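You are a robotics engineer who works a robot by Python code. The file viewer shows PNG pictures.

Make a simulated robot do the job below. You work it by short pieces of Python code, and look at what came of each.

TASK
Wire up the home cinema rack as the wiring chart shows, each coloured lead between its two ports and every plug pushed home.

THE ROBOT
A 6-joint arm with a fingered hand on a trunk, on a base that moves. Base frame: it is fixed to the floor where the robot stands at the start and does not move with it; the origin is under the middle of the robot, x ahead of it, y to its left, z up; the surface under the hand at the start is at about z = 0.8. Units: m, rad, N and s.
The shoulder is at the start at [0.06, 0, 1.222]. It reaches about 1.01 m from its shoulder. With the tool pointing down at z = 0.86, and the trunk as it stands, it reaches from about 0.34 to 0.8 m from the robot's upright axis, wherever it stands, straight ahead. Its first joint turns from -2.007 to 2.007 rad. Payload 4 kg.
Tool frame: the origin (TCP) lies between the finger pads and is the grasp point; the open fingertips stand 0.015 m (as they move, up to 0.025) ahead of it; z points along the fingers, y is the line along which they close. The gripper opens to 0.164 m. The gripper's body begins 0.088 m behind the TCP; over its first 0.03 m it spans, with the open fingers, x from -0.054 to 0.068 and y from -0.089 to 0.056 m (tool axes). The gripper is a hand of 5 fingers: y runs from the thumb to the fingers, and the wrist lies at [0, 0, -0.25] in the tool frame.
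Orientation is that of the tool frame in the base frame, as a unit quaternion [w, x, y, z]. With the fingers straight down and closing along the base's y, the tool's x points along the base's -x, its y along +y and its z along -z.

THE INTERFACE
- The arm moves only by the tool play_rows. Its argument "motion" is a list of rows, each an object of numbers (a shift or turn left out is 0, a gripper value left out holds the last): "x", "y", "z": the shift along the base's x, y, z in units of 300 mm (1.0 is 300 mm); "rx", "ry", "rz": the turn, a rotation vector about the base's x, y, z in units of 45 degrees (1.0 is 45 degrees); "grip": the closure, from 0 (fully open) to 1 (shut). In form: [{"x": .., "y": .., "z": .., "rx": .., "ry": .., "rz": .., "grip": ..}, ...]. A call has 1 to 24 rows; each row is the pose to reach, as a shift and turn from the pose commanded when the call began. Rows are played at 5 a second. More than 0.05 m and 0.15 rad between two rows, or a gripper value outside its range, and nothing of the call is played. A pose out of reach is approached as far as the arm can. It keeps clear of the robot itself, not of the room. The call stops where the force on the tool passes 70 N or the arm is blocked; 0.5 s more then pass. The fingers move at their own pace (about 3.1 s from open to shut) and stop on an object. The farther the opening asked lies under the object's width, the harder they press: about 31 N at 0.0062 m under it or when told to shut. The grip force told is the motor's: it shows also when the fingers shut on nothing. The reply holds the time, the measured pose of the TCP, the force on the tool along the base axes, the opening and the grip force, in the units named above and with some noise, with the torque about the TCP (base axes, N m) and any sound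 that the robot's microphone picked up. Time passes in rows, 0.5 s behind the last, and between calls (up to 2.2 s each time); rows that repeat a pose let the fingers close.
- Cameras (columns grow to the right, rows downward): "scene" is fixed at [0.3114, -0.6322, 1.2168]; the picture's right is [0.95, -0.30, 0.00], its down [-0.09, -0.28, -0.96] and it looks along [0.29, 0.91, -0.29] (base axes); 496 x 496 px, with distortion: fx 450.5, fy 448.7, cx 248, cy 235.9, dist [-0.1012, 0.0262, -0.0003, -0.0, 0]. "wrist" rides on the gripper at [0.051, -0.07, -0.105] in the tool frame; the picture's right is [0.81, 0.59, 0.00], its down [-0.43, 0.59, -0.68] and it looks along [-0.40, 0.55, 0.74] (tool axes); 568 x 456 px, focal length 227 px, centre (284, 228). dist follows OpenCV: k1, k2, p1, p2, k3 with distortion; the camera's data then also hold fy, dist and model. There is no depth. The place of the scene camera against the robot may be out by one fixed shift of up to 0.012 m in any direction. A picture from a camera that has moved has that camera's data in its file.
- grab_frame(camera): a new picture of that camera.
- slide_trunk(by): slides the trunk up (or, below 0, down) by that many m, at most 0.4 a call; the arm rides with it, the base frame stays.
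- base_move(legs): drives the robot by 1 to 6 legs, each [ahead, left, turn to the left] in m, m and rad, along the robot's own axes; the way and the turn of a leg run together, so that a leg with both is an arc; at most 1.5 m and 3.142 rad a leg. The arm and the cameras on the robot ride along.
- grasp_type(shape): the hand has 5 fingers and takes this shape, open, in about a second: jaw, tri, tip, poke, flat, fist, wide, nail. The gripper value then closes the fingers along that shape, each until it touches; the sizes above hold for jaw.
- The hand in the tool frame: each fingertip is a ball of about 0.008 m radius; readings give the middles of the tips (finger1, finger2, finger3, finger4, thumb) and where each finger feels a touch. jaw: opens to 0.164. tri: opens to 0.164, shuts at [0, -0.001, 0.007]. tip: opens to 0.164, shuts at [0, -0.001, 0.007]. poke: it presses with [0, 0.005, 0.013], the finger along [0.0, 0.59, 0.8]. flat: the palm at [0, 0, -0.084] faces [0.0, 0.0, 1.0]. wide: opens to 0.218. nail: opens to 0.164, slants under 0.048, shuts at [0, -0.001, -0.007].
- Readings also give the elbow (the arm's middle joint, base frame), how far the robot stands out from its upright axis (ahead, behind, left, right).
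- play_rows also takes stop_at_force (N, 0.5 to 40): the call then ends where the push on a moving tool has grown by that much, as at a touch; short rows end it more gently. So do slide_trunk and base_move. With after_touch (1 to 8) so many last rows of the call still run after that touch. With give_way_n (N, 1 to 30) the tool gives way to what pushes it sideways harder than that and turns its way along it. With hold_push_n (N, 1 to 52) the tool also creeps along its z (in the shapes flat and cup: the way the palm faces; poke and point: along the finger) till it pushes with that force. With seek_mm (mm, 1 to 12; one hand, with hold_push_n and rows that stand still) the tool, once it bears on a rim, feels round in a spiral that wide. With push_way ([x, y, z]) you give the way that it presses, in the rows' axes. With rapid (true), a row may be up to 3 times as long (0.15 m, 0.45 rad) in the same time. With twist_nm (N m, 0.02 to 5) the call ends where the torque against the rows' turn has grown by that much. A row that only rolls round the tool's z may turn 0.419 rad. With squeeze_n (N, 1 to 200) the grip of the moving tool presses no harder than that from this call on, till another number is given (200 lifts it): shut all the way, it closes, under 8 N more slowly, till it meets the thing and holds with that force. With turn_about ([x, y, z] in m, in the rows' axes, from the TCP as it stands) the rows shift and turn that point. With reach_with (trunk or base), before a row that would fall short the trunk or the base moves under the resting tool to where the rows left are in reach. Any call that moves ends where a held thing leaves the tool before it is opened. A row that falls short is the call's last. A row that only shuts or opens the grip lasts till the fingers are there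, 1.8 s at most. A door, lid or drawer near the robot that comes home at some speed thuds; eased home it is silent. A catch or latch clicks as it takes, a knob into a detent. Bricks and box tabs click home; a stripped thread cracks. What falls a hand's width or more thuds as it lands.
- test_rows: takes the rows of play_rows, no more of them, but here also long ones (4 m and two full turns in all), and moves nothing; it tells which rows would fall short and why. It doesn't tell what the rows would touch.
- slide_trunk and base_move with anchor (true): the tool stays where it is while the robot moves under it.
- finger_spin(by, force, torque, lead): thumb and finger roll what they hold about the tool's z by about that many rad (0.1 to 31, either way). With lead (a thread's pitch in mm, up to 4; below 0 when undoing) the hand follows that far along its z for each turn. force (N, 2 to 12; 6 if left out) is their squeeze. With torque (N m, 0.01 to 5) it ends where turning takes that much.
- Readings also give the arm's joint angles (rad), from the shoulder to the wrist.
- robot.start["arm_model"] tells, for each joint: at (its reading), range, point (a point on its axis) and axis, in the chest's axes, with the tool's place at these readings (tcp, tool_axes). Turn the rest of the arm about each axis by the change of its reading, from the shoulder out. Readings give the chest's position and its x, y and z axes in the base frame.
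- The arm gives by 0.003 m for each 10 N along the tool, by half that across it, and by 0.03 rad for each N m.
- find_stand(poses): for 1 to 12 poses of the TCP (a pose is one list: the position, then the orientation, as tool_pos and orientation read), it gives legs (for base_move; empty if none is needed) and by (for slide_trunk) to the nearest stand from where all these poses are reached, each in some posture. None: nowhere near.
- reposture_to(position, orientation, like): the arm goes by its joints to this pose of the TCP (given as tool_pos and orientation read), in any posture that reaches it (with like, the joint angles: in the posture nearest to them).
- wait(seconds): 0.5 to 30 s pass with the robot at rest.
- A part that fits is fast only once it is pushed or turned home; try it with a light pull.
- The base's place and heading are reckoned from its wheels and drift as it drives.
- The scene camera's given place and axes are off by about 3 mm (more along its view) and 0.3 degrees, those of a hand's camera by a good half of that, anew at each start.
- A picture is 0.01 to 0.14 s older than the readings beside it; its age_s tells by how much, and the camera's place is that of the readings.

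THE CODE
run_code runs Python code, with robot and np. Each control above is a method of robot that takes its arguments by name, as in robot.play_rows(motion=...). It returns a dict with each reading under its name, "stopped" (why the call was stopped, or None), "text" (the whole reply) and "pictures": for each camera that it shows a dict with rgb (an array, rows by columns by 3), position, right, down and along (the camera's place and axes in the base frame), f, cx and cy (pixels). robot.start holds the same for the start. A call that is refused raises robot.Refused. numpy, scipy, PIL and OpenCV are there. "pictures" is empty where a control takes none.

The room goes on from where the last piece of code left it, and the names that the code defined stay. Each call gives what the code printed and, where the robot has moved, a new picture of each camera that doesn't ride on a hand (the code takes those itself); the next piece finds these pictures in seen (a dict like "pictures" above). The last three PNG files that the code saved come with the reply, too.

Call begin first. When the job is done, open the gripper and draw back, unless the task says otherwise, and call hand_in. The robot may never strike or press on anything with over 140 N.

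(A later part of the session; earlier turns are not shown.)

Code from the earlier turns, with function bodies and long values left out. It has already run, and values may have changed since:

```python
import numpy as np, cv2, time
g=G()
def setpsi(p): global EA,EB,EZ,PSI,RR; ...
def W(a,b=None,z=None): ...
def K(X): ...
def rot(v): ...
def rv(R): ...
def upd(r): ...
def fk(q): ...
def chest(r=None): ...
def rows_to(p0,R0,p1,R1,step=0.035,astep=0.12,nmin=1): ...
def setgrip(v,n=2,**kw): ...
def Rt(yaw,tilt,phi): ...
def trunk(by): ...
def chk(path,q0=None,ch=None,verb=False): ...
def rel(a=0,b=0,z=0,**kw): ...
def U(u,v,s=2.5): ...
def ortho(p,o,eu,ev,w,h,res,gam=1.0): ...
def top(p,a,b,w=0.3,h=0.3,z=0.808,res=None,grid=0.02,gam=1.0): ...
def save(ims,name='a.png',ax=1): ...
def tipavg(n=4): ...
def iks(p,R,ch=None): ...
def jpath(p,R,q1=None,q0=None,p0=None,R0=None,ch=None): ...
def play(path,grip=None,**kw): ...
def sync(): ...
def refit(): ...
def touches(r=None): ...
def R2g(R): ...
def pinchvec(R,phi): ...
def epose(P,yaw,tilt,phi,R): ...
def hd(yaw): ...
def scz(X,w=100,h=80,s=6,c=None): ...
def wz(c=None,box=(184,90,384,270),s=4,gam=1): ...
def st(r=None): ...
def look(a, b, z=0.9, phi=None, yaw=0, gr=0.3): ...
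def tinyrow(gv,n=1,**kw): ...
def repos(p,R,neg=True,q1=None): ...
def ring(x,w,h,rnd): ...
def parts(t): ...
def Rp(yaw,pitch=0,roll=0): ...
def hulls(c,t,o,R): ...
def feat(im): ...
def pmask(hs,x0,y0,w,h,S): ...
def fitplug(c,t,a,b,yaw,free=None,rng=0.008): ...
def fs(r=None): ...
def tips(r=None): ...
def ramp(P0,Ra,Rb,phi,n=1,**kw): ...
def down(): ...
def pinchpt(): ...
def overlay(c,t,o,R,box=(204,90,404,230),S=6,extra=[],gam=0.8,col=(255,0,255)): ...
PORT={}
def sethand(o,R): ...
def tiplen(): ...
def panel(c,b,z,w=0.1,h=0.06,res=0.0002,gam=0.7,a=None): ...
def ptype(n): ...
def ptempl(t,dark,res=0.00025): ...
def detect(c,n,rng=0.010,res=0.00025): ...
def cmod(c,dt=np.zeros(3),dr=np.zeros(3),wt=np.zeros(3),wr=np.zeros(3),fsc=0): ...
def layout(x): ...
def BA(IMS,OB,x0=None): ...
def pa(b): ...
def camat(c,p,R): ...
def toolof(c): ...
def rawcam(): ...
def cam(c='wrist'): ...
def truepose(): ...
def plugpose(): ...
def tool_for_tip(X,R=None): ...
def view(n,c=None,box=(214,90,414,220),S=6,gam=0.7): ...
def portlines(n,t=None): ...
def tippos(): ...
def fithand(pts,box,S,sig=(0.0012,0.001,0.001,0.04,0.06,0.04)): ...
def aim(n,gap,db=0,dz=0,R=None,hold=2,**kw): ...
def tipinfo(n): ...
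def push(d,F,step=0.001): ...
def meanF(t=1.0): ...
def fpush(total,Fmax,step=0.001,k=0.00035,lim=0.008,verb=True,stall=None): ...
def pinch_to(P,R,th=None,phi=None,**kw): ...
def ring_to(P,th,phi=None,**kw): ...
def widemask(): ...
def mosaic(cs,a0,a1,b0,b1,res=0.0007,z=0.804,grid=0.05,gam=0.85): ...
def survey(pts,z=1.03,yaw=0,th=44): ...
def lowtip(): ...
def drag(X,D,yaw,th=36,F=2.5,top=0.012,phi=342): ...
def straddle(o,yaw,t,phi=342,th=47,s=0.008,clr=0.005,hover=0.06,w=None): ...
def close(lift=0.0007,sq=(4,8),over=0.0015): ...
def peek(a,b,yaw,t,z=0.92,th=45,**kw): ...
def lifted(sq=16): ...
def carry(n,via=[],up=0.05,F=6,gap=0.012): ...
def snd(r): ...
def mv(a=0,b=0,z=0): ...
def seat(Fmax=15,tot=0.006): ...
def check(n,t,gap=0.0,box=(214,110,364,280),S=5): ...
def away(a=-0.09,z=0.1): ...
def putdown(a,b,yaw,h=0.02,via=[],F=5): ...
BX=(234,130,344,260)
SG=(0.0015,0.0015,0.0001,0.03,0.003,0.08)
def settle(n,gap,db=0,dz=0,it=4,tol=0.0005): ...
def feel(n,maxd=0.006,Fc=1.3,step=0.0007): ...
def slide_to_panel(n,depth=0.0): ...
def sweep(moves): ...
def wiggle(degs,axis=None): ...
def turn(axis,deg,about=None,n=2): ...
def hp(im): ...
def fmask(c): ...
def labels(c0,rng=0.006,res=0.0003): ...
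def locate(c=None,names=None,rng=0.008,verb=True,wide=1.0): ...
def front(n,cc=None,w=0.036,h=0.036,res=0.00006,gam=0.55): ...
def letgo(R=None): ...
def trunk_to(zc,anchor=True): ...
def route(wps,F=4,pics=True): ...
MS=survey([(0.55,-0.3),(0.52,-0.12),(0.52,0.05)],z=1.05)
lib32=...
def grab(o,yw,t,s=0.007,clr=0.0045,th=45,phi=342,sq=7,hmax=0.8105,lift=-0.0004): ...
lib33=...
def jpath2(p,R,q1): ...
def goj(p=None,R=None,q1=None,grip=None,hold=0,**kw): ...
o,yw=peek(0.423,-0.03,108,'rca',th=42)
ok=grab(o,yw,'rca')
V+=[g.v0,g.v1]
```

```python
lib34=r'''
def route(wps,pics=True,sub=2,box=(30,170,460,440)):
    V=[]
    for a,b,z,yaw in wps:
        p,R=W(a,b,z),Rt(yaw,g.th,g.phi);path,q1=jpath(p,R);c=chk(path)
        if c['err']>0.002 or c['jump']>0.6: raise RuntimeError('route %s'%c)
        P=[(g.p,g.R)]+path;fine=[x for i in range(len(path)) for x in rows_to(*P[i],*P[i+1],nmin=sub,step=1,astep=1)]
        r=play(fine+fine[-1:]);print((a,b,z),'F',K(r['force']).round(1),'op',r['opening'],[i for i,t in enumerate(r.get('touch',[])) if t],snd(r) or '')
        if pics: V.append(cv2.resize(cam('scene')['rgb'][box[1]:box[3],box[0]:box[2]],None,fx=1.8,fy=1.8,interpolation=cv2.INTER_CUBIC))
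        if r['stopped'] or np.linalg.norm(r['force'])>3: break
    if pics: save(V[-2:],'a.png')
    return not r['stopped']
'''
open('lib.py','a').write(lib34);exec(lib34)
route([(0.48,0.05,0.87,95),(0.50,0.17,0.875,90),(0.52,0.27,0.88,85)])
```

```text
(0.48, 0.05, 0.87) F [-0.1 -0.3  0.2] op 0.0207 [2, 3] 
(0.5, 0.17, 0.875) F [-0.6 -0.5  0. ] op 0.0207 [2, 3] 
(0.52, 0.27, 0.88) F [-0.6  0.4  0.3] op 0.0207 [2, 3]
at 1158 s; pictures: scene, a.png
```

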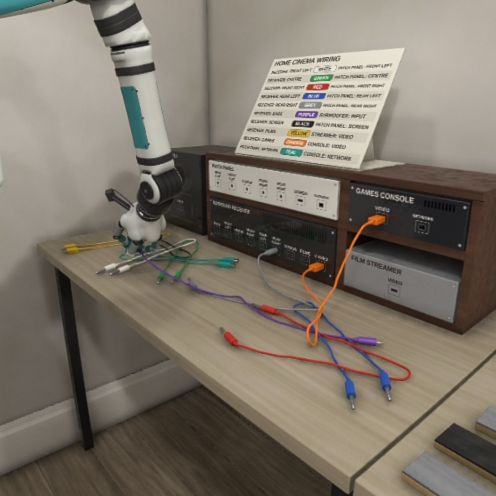

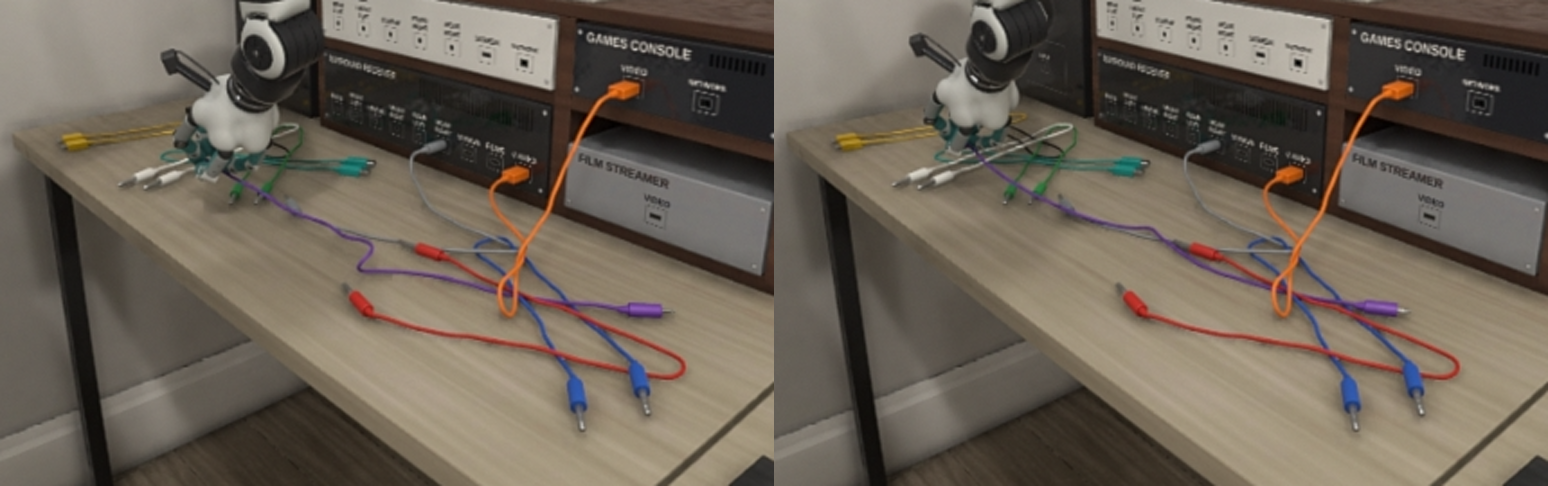

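```python
route([(0.52,0.36,0.88,85),(0.52,0.45,0.88,85),(0.53,0.54,0.88,80)]);st()
```

```text
(0.52, 0.36, 0.88) F [-0.3 -0.6 -0.4] op 0.0207 [2, 3] 
(0.52, 0.45, 0.88) F [-0.2  0.2 -1. ] op 0.0207 [2, 3] 
(0.53, 0.54, 0.88) F [-0.2  0.1  0.5] op 0.0205 [2, 3] 
t 1167.4 abz [0.5296 0.5414 0.8781] F [-0.2  0.1  0.5] open 0.0205 gf 7.6 q [-0.7   1.2   1.44 -1.27 -0.5   2.58]
  touch [None, None, [-0.0064, 0.0098, 0.0047], [-0.0105, -0.0039, 0.0045], None]
at 1168 s; pictures: scene, a.png
```

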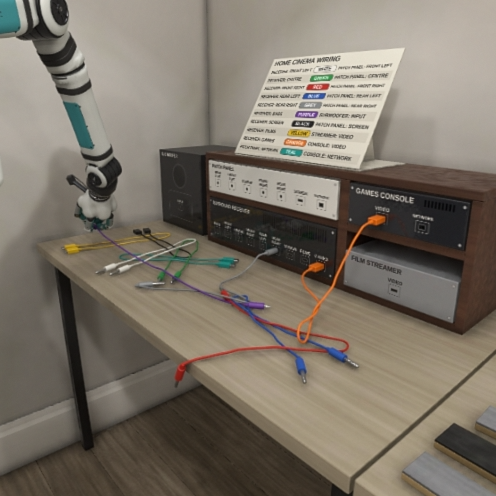

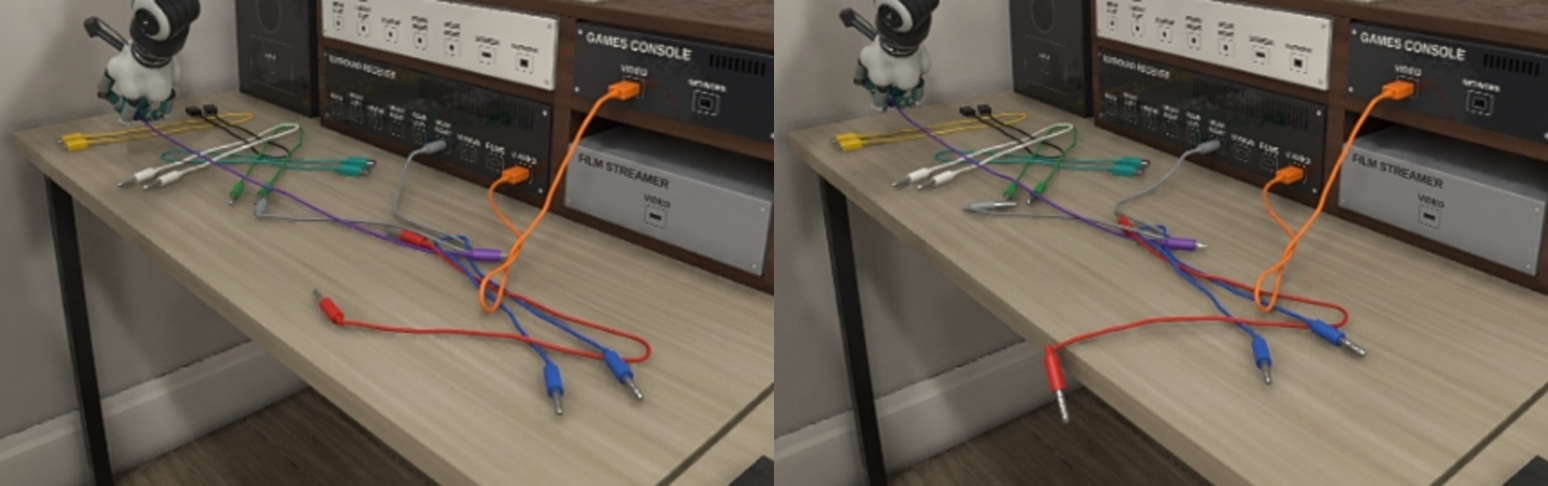

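```python
s1=cam('scene');upd(robot.wait(seconds=4));s2=cam('scene')
save([cv2.resize(s['rgb'][270:400,120:380],None,fx=3.2,fy=3.2,interpolation=cv2.INTER_CUBIC) for s in (s1,s2)],'a.png')
```

```text
at 1174 s; pictures: scene, a.png
```

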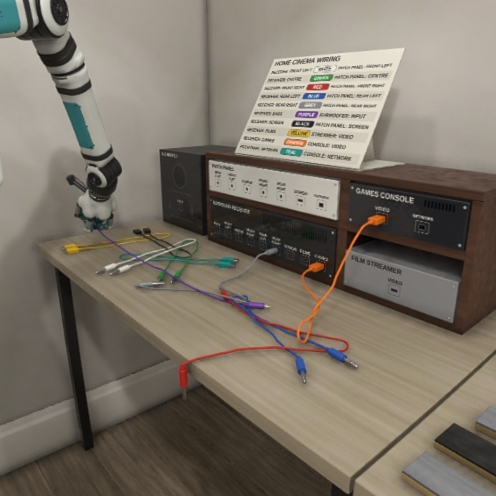

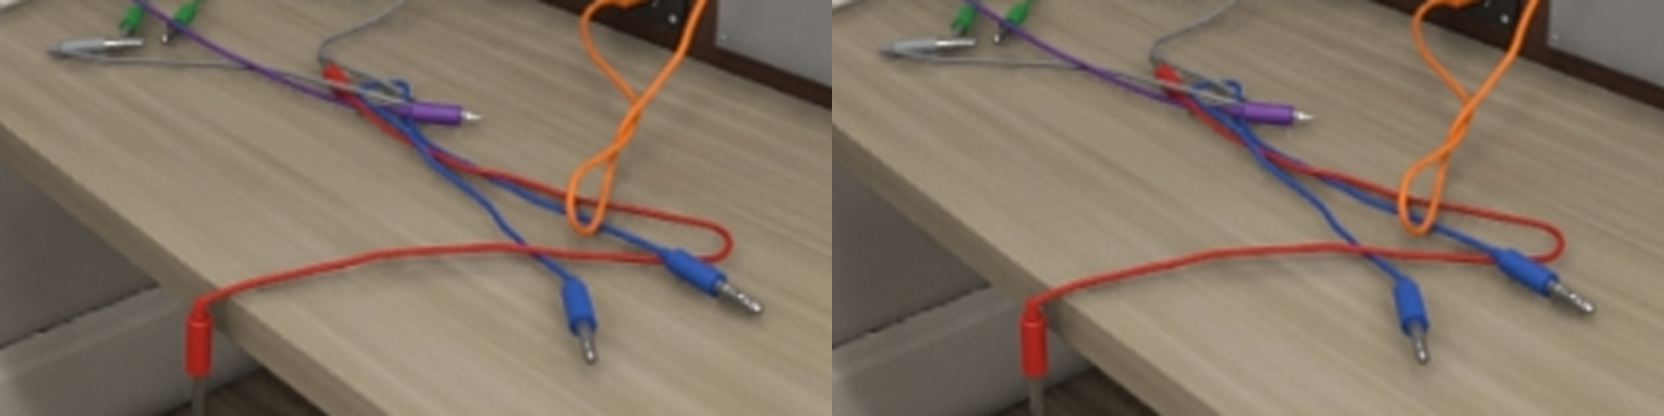

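```python
lib35=r'''
def approach(n,gap=0.012,sq=None):
    g.n=n;g.ref=None
    p1,R1=tool_for_tip(W(PORT[n])-0.06*EA+[0,0,0.015]);goj(p1,R1)
    aim(n,0.03,hold=3)
    if sq:
        v0=pinchpt()
        for x in np.atleast_1d(sq): setgrip(1.0,1,squeeze_n=float(x))
        g.ho=g.ho+pinchpt()-v0;fs()
    locate();aim(n,gap,hold=3);c=cam();locate(c);tipinfo(n);st();g.c=c
    save([view(n,c,BX,6),wz(c,BX,6,0.7)],'a.png')
BX=(234,120,344,270)
'''
open('lib.py','a').write(lib35);exec(lib35)
route([(0.55,0.45,0.98,55),(0.66,0.34,0.95,10)],pics=False)
approach('rBASS',sq=11)
```

```text
(0.55, 0.45, 0.98) F [ 0.5  0.3 -0.7] op 0.0205 [2, 3] 
(0.66, 0.34, 0.95) F [ 0.3  0.3 -0.4] op 0.0205 [2, 3] 
op 0.0193 gf 11.1 R [10.  9. 16. 15. 11.] z [2. 2. 4. 4. 3.] ang [ -16.   51.  109. -148.  -91.] F [-0.   0.1  0.2] {2: [-6, 10, 5], 3: [-10, -5, 4]}
loc ['rBASS'] off [-1.2  2.   0.1] rot [-3.2 -0.8  1.7] vs reading [ 0.5 -0.3  0.4] res 0.01
loc ['rBASS'] off [-1.   0.5 -1.1] rot [-4.2 -0.7  1.7] vs reading [ 0.   0.6 -0.2] res 0.01
tip rel. port mm [-11.8  -1.5  -1.2] yaw -0.4 pitch -0.0
t 1189.1 abz [0.7784 0.323  0.857 ] F [ 0.2  0.2 -0.4] open 0.0196 gf 11.4 q [-0.55  1.37  1.12  1.42 -0.38  0.88]
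  touch [None, None, [-0.0049, 0.0095, 0.0042], [-0.0105, -0.005, 0.0037], None]
at 1189 s; pictures: scene, a.png
```

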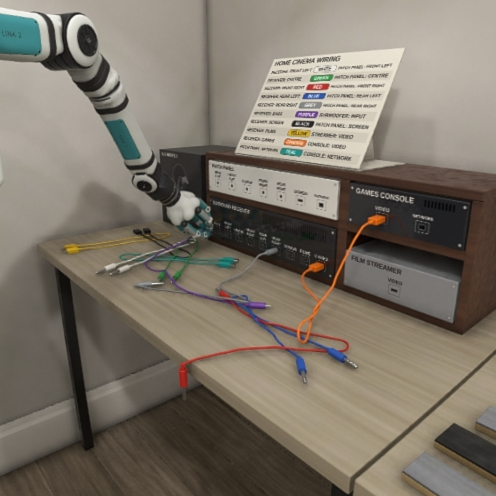

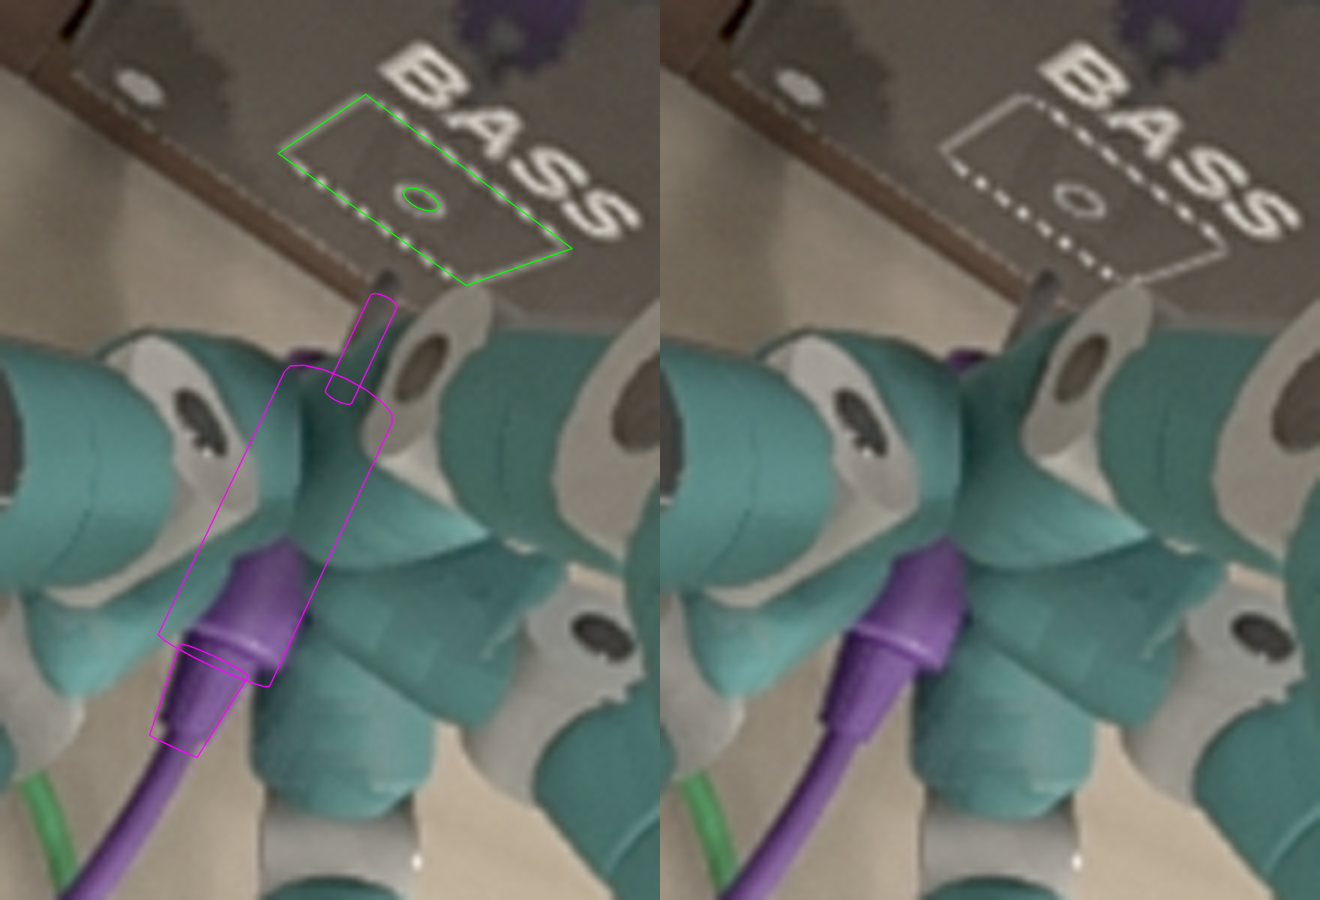

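```python
src=open('lib.py').read()
n='rBASS'
fithand([((.0425,0,0),386,281),((-.010,0,0),183,733)],BX[:2],6,sig=SG)
settle(n,0.004);c=cam();v0=view(n,c,BX,6)
d,F=feel(n)
save([v0,view(n,g.c,BX,6),front(n)],'a.png');st()
```

```text
shift mm [2.5 0.  0.1] roll,down,left deg [ 0.1 -0.1  1.4] res [-0.9  1.3  0.5 -1.2]
tip rel. port mm [-3.5 -0.3 -0.7] yaw -0.4 pitch -0.0
0.0:0.2/-0.2/-0.0 0.7:0.5/-0.1/-0.3 1.4:0.3/0.2/0.0 2.1:0.3/0.4/0.1 2.8:0.9/0.7/0.3 3.5:1.5/0.3/0.7
loc ['rbass'] off [-1.7  1.4 -2.9] rot [-8.9  1.3  4.5] vs reading [ 0.1  0.4 -0.1] res 0.01
tip rel. port mm [ 2.1 -0.5 -2. ] yaw -0.4 pitch 0.0
t 1208.6 abz [0.79   0.3244 0.8574] F [-1.5  0.3  0.7] open 0.0196 gf 10.5 q [-0.55  1.4   1.04  1.55 -0.39  0.75]
  touch [None, None, [-0.0054, 0.0096, 0.004], [-0.0102, -0.0058, 0.004], None]
at 1209 s; pictures: scene, a.png
```

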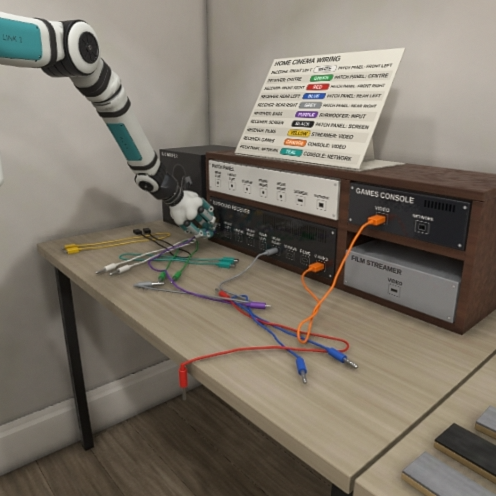

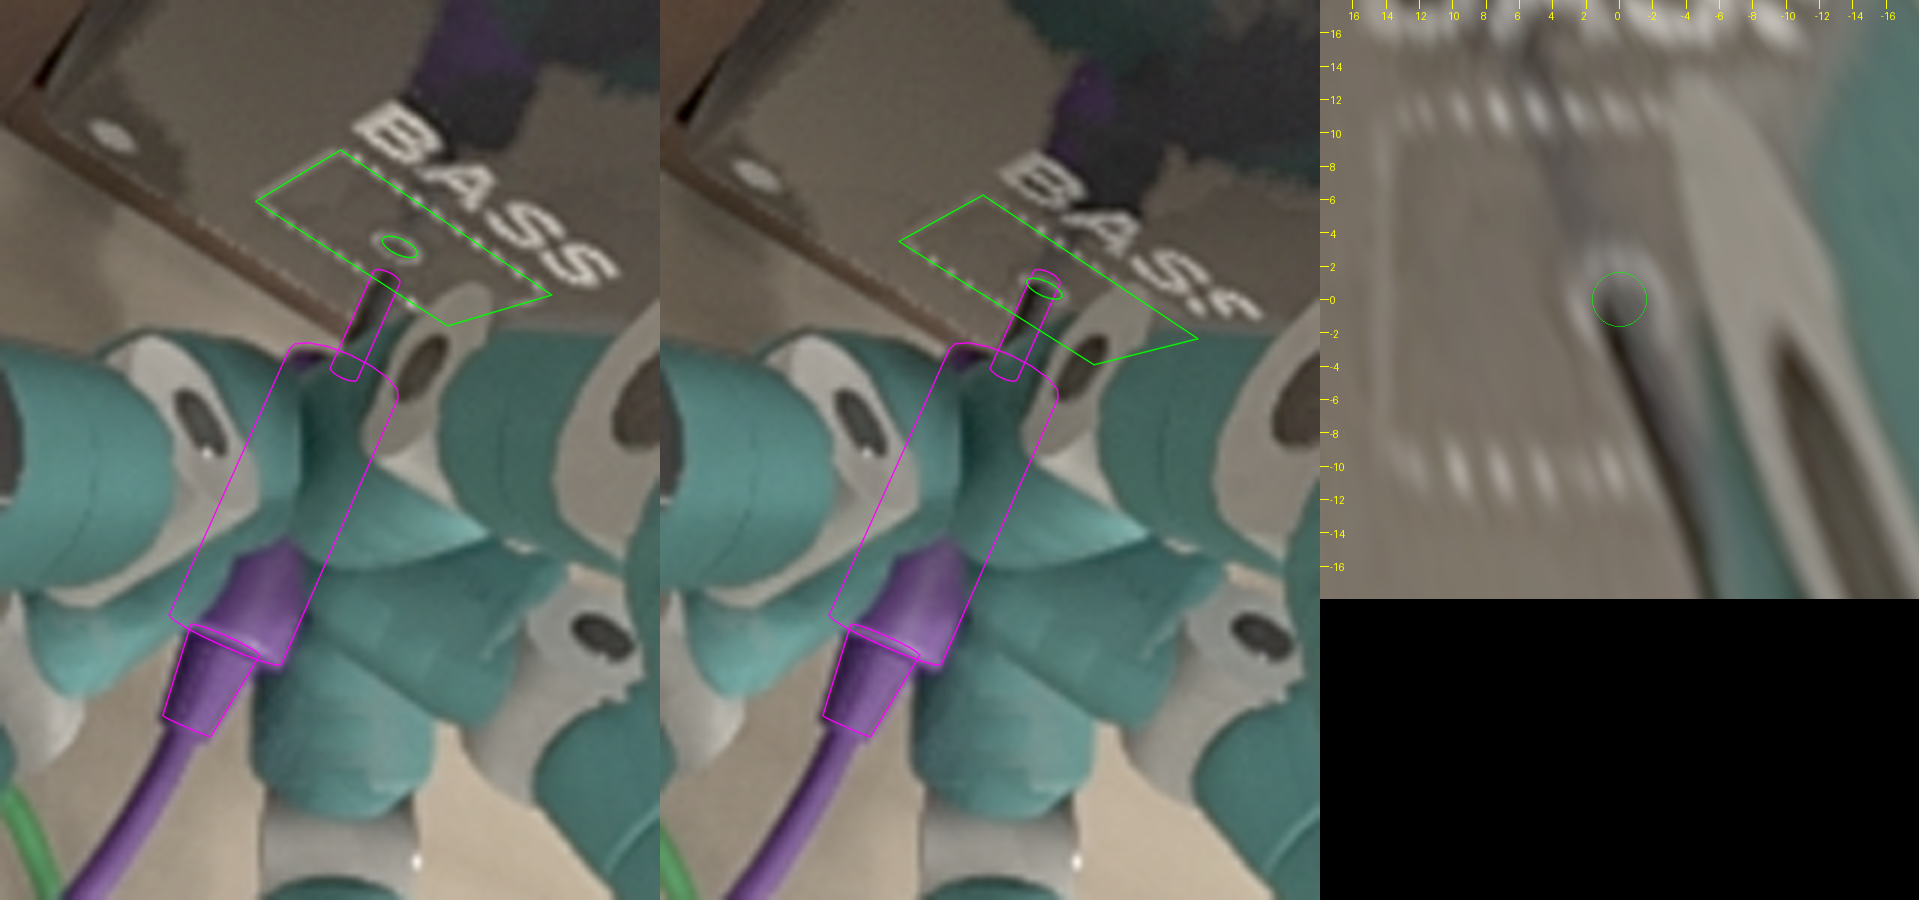

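```python
r,F,d=fpush(0.008,7,k=0.0005,lim=0.004,step=0.0008)
c=cam();locate(c);tipinfo(n);save([view(n,c,BX,6),front(n)],'a.png');fs()
```

```text
1:2.6/0.2/0.2 2:3.4/0.4/0.1 2:3.9/0.4/0.3 3:3.1/0.3/0.0 4:2.9/0.3/0.2 5:3.5/0.1/0.4 6:3.9/0.0/0.3 6:4.7/0.0/0.2 7:5.8/0.3/0.5 8:6.9/0.3/0.4 lat [0.4 0.4]
loc ['rbass'] off [-3.6  1.  -2. ] rot [-7.7  1.5  4.8] vs reading [ 0.5  0.8 -0. ] res 0.01
tip rel. port mm [ 8.1 -0.5 -0.7] yaw -0.3 pitch 0.0
op 0.0196 gf 10.5 R [10.  8. 16. 15. 11.] z [2. 2. 4. 4. 3.] ang [ -16.   62.  109. -148.  -91.] F [-6.9  0.3  0.4] {2: [-5, 10, 4], 3: [-10, -5, 5]}
at 1225 s; pictures: scene, a.png
```

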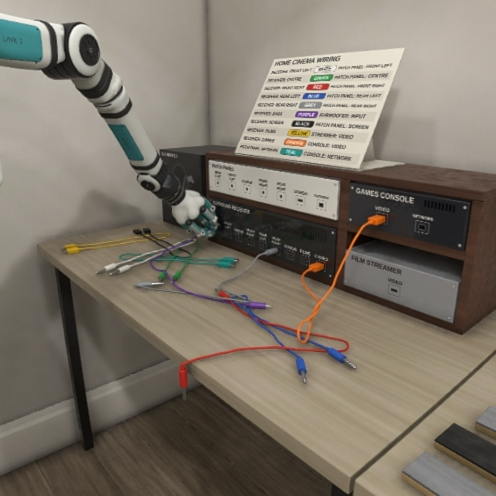

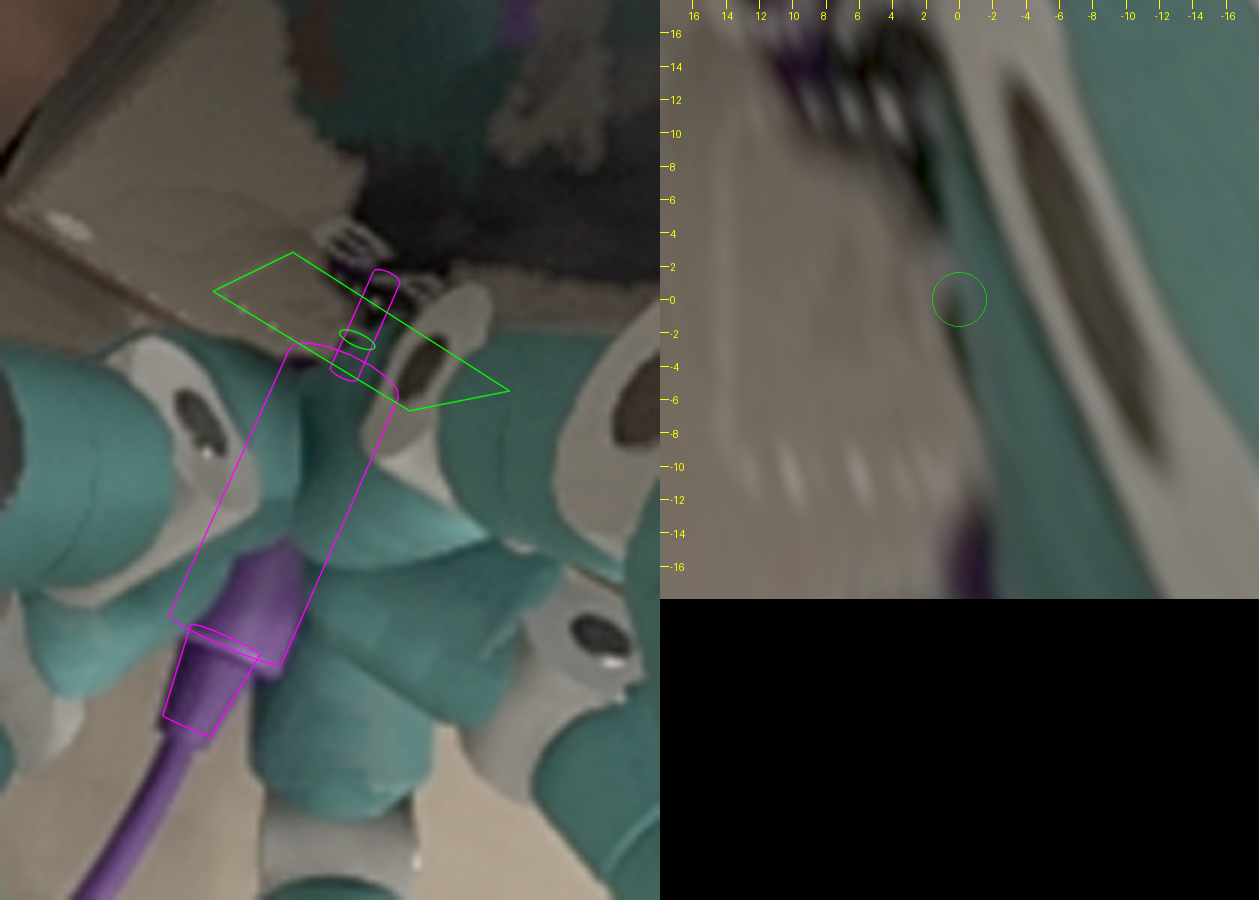

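```python
r,F,d=fpush(0.010,14,k=0.0005,lim=0.003,step=0.0008)
c=cam();locate(c);tipinfo(n);save([view(n,c,BX,6)],'a.png');fs()
```

```text
1:6.9/0.5/0.5 2:8.4/-0.1/0.7 2:8.6/-0.1/0.3 3:9.4/-0.1/0.5 4:10.2/0.5/0.3 5:10.1/-0.2/0.8 6:9.7/0.2/0.9 6:9.0/0.5/0.2 7:9.2/0.1/0.4 8:10.3/-0.3/0.5 9:11.4/-0.1/0.8 10:13.6/-1.2/1.3 10:15.6/-1.0/2.1 lat [0.2 3. ]
no ports seen
tip rel. port mm [18.5 -0.3  2.3] yaw -0.3 pitch 0.0
op 0.0192 gf 10.1 R [ 7.  9. 16. 15. 11.] z [2. 1. 5. 4. 3.] ang [ -19.   61.  115. -148.  -91.] F [-15.6  -1.    2.1] {0: [32, -10, -3], 2: [-6, 11, 5], 3: [-10, -4, 6]}
at 1245 s; pictures: scene, a.png
```

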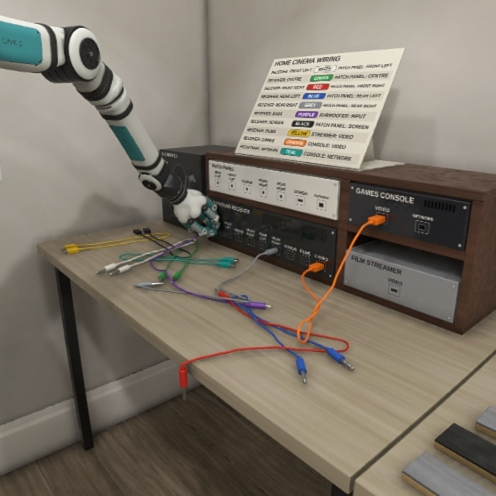

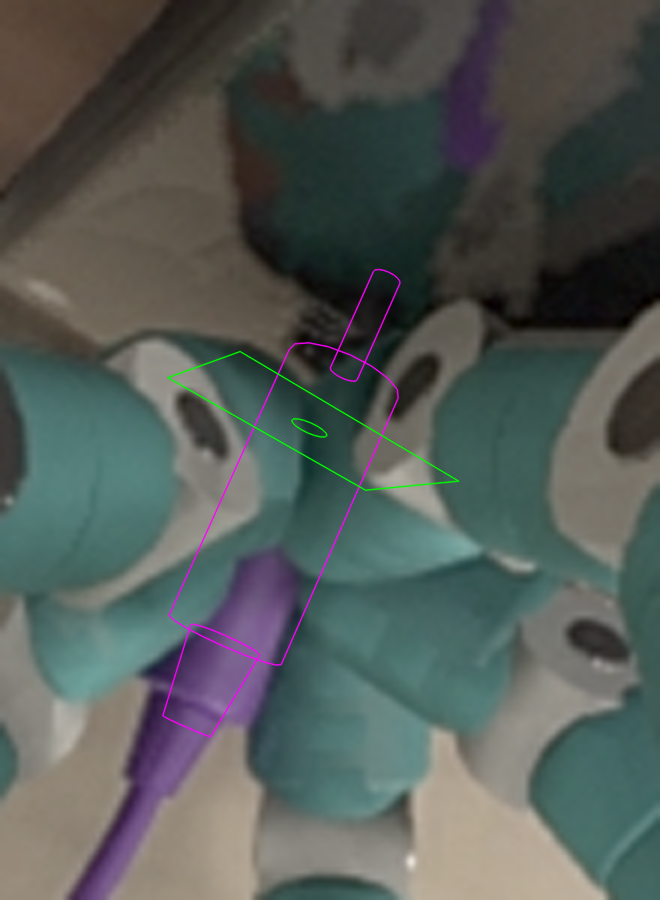

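```python
mv(a=-0.002);letgo();save([check(n,'rca'),scz(W(PORT[n]),80,70,10)],'a.png');st()
```

```text
op 0.0346 gf 0.1 R [25. 26. 26. 26. 26.] z [8. 7. 7. 6. 8.] ang [ -17.   54.  127. -162.  -90.] F [-0.3 -0.1  0.4] {}
loc ['rbass'] off [-2.4  1.2 -1.4] rot [-6.3  0.4  5.1] vs reading [0.6 1.1 0. ] res 0.02
t 1251.7 abz [0.7705 0.3251 0.8724] F [-0.2 -0.4  0.2] open 0.0438 gf 0.0 q [-0.56  1.32  1.18  1.44 -0.4   0.9 ]
at 1252 s; pictures: scene, a.png
```

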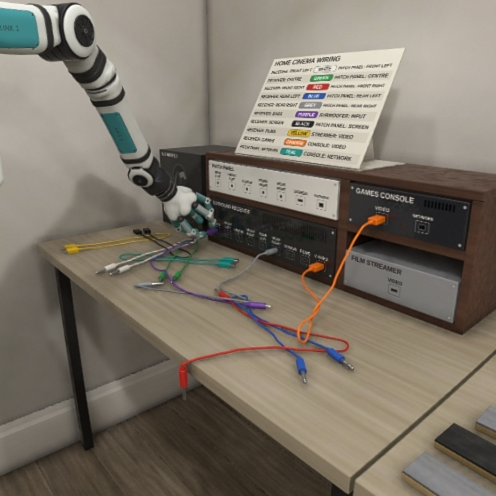

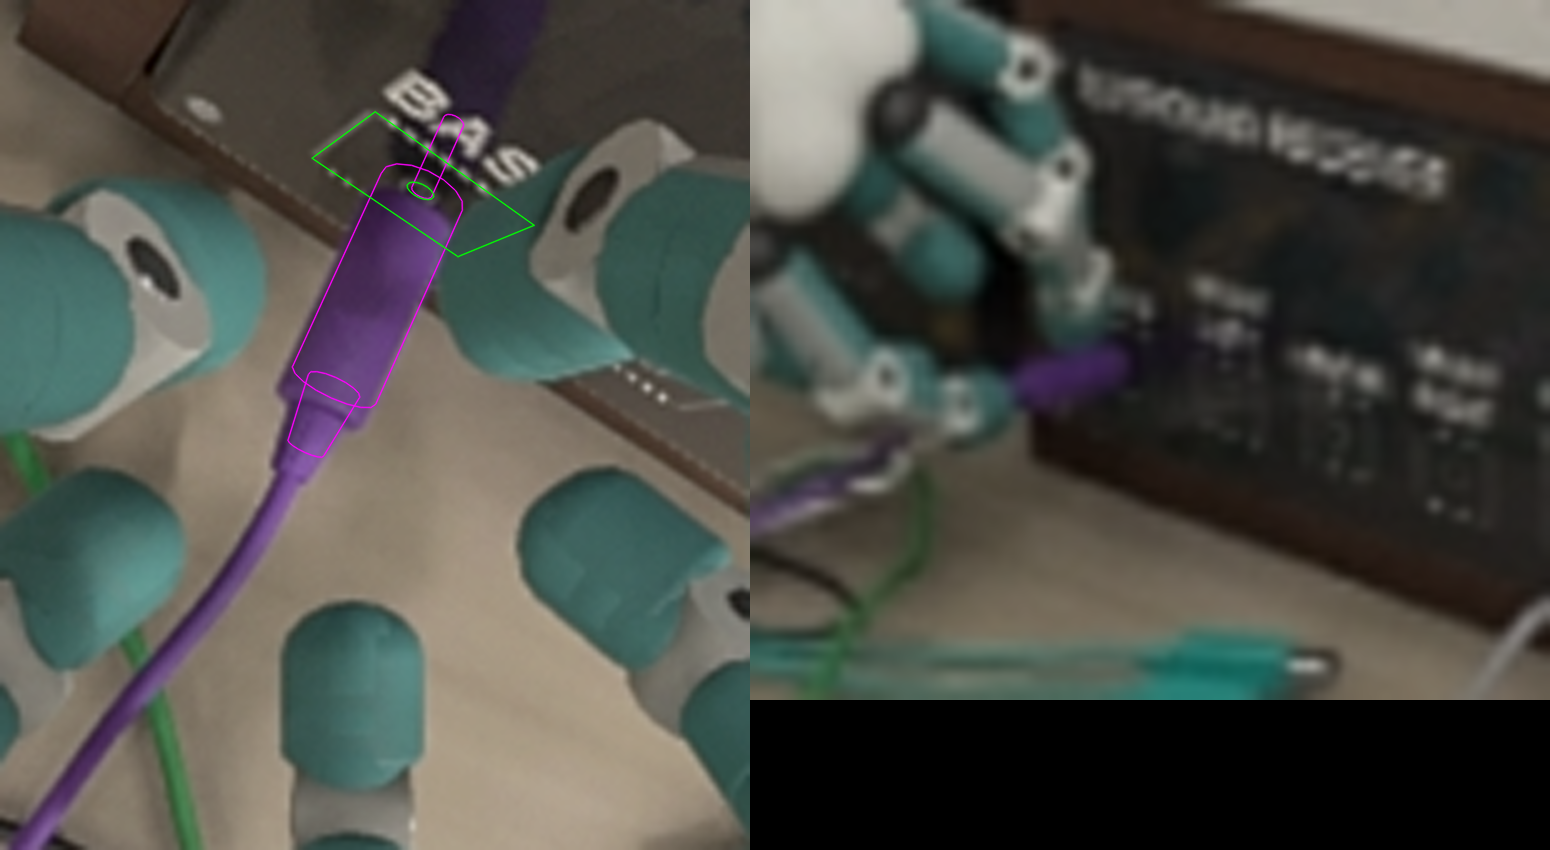

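```python
def addlib(s):
    open('lib.py','a').write('\n'+s);exec(s,globals())
addlib('''
def ringup(n,gap,th=70):
    rear=W(PORT[n])-(0.032+gap)*EA;P=rear-0.0125*EA
    ring_to(P+[0,0,0.012],th,hold=2,stop_at_force=4);ring_to(P,th,hold=3,step=0.005)
    locate(verb=False);ring_to(P,th,hold=2,step=0.005)
    setgrip(R2g(0.016),3,squeeze_n=2);fs();setgrip(1.0,2,squeeze_n=3);fs()
''')
g.t='rca';ringup(n,0.003);save([check(n,'rca',0.003),scz(W(PORT[n]),80,70,10)],'a.png');st()
```

```text
op 0.0162 gf 0.1 R [16. 16. 15. 16. 15.] z [6. 6. 6. 6. 6.] ang [ -19.   54.  129. -161.  -94.] F [0.1 0.  0.1] {}
op 0.0003 gf 3.2 R [ 9.  9. 10.  8.  7.] z [11. 10. 10. 11.  8.] ang [ -13.   58.  129. -164.  -88.] F [-2.   0.1  0.4] {0: [4, -1, 13], 1: [1, 3, 12], 2: [-2, 4, 14], 3: [-2, -2, 13]}
loc ['rBASS', 'rFL', 'rC', 'rFR', 'rRL'] off [-3.3  1.7 -1.9] rot [-4.8  1.1  4.4] vs reading [0.7 1.5 0.8] res 0.07
t 1258.2 abz [0.7658 0.3242 0.849 ] F [-2.   0.1  0.4] open 0.0003 gf 3.2 q [-0.61  1.52  1.15  0.79 -0.86  1.54]
  touch [[0.0044, -0.0014, 0.0133], [0.0014, 0.0028, 0.0118], [-0.0019, 0.0041, 0.0137], [-0.0023, -0.002, 0.013], None]
at 1259 s; pictures: scene, a.png
```

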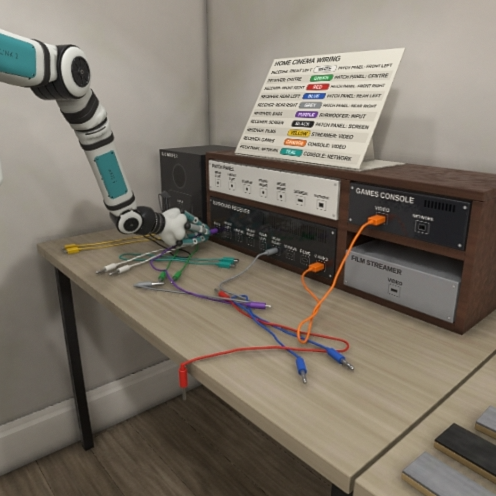

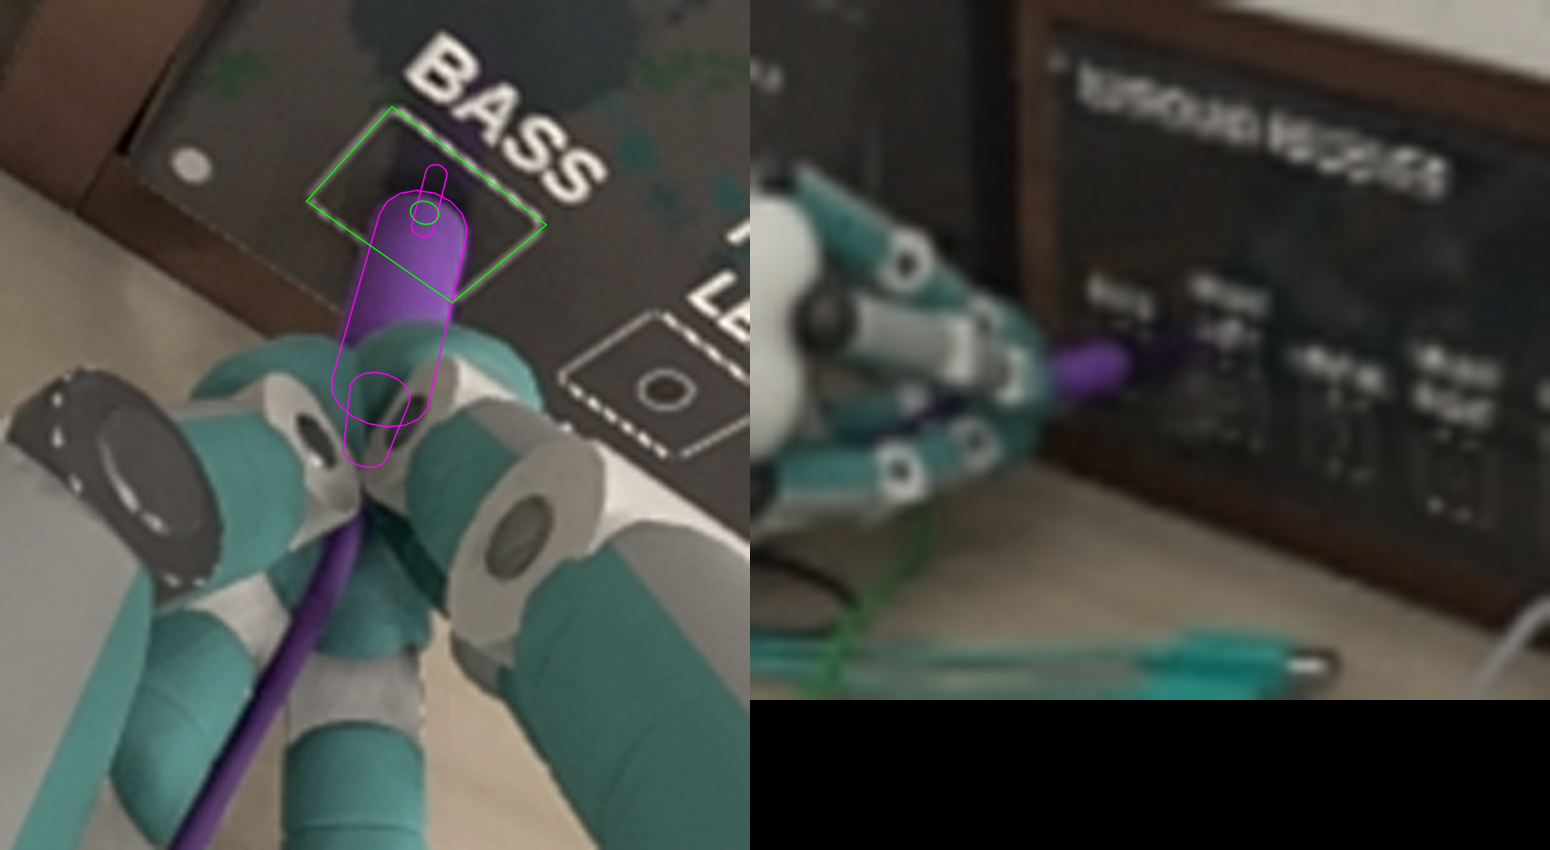

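```python
r,F,d=fpush(0.016,22,lim=.003,k=.0002)
if snd(r): seat(17)
fs();save([check(n,'rca',0.0)],'a.png');st()
```

```text
1:5.9/0.8/2.0 1:7.3/0.0/1.6 2:8.8/0.8/1.2 3:10.5/0.5/1.2 4:11.8/0.4/0.5 5:12.5/0.6/0.1 6:11.9/0.2/1.3 7:10.3/0.2/0.9snap lat [0.6 1.6]
1:11.6/1.0/1.3 2:14.1/0.4/1.3 3:15.1/0.9/1.3 4:16.4/0.2/2.0 4:17.3/0.1/1.6 lat [0.5 1.2]
op 0.0003 gf 2.9 R [ 9.  9. 10.  8.  7.] z [12. 10. 10. 11.  8.] ang [ -14.   58.  129. -164.  -88.] F [-17.3   0.1   1.6] {0: [4, 0, 13], 1: [2, 4, 12], 2: [-2, 4, 12], 3: [-4, 0, 11]}
no ports seen
t 1278.0 abz [0.7723 0.325  0.8508] F [-17.3   0.1   1.6] open 0.0003 gf 2.9 q [-0.61  1.53  1.12  0.8  -0.83  1.52]
  touch [[0.0036, -0.0005, 0.0128], [0.0017, 0.0042, 0.0116], [-0.002, 0.0035, 0.0121], [-0.0044, -0.0005, 0.011], None]
at 1278 s; pictures: scene, a.png
```

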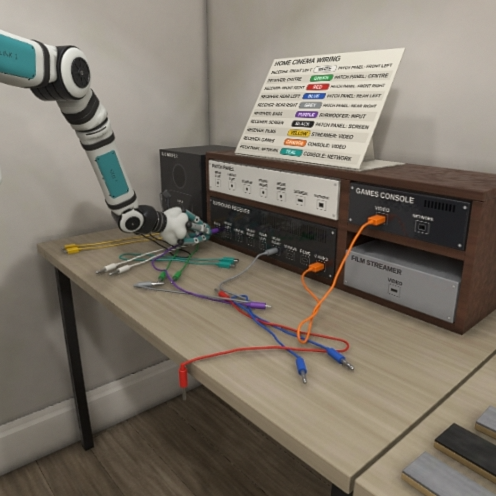

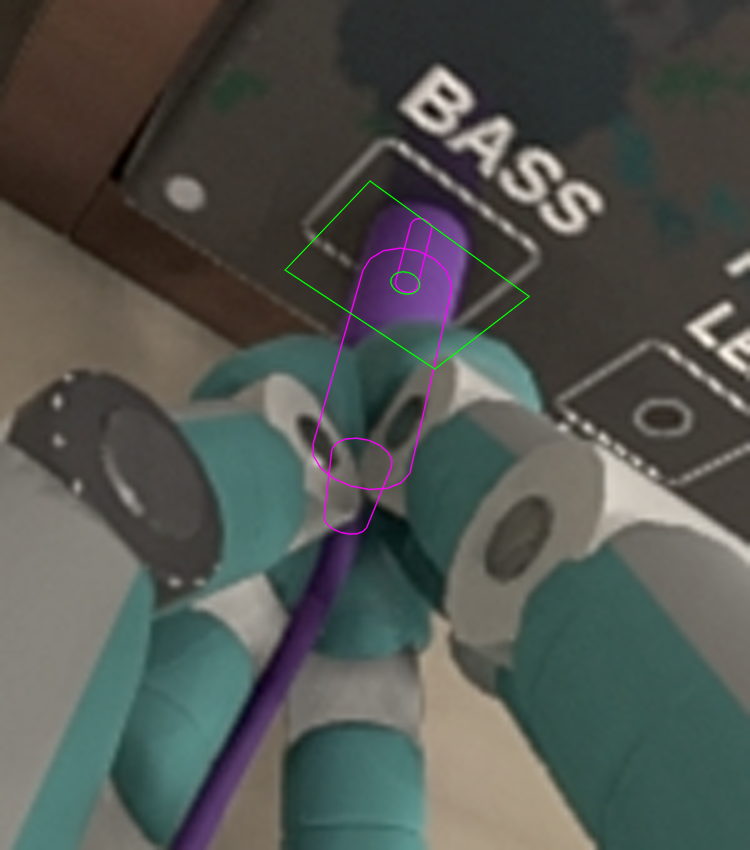

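```python
addlib('''
def unring(n,t):
    rel(a=-0.007,hold=2,step=0.004);setgrip(R2g(0.028),3,squeeze_n=3);rel(a=-0.004,z=0.012,hold=3,step=0.005)
    v=check(n,t);g.done.append(n);return v
''')
v=unring(n,'rca');away()
goj(W(0.70,0.47,0.97),Rt(20,60,342),grip=0,hold=3,squeeze_n=200);c1=cam();st()
save([v,wz(c1,(0,0,568,456),2)],'a.png')
```

```text
loc ['rFL', 'rbass'] off [-1.8  1.1 -2.8] rot [-4.8  3.5  3.9] vs reading [-1.1  0.2  0.1] res 0.04
t 1289.6 abz [0.6655 0.3245 0.9867] F [-0.2 -0.6 -0.1] open 0.0404 gf 0.0 q [-0.66  0.89  1.73  1.26 -0.46  1.14]
t 1291.6 abz [0.6991 0.4691 0.9685] F [-0.3  0.3 -0.5] open 0.1532 gf 0.1 q [-0.74  1.13  1.45  0.66 -0.56  1.49]
at 1292 s; pictures: scene, a.png
```

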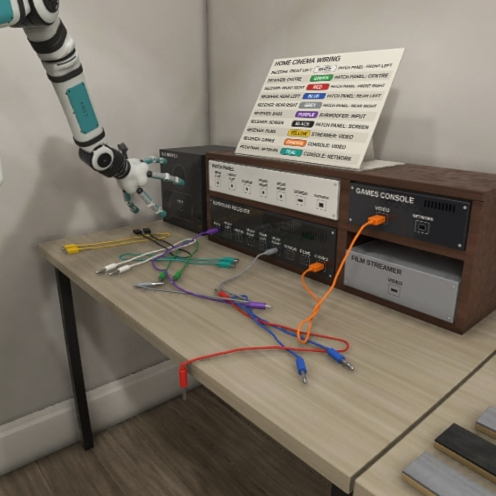

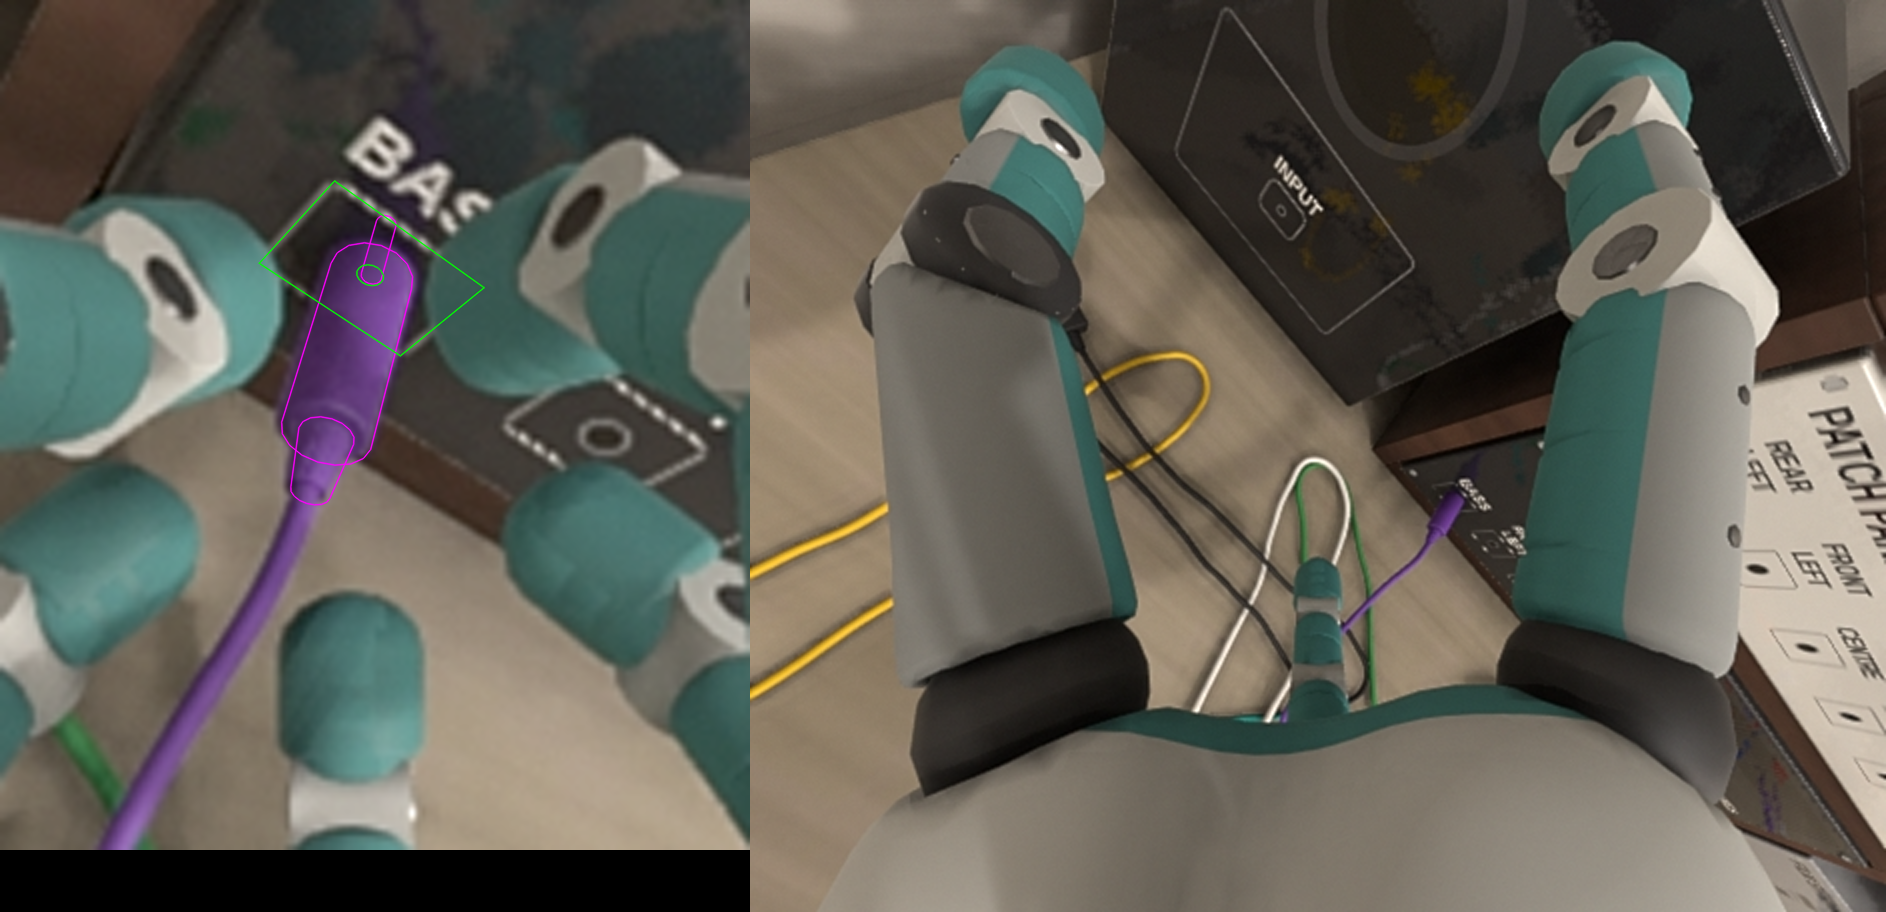

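```python
goj(W(0.73,0.53,0.92),Rt(20,62,342),hold=3);c2=cam();st()
goj(W(0.72,0.45,0.90),Rt(30,66,342),hold=3);c3=cam();st()
subc=[c1,c2,c3]
save([wz(c,(150,0,400,250),3,0.7) for c in subc],'a.png')
```

```text
t 1293.1 abz [0.7306 0.5274 0.917 ] F [ 0.6  0.4 -0.3] open 0.1639 gf 0.1 q [-0.78  1.4   1.04  0.86 -0.5   1.3 ]
t 1294.4 abz [0.7184 0.4477 0.8988] F [-0.4  0.4 -0.1] open 0.1639 gf 0.0 q [-0.64  1.33  1.35  0.15 -0.69  1.81]
at 1294 s; pictures: scene
```

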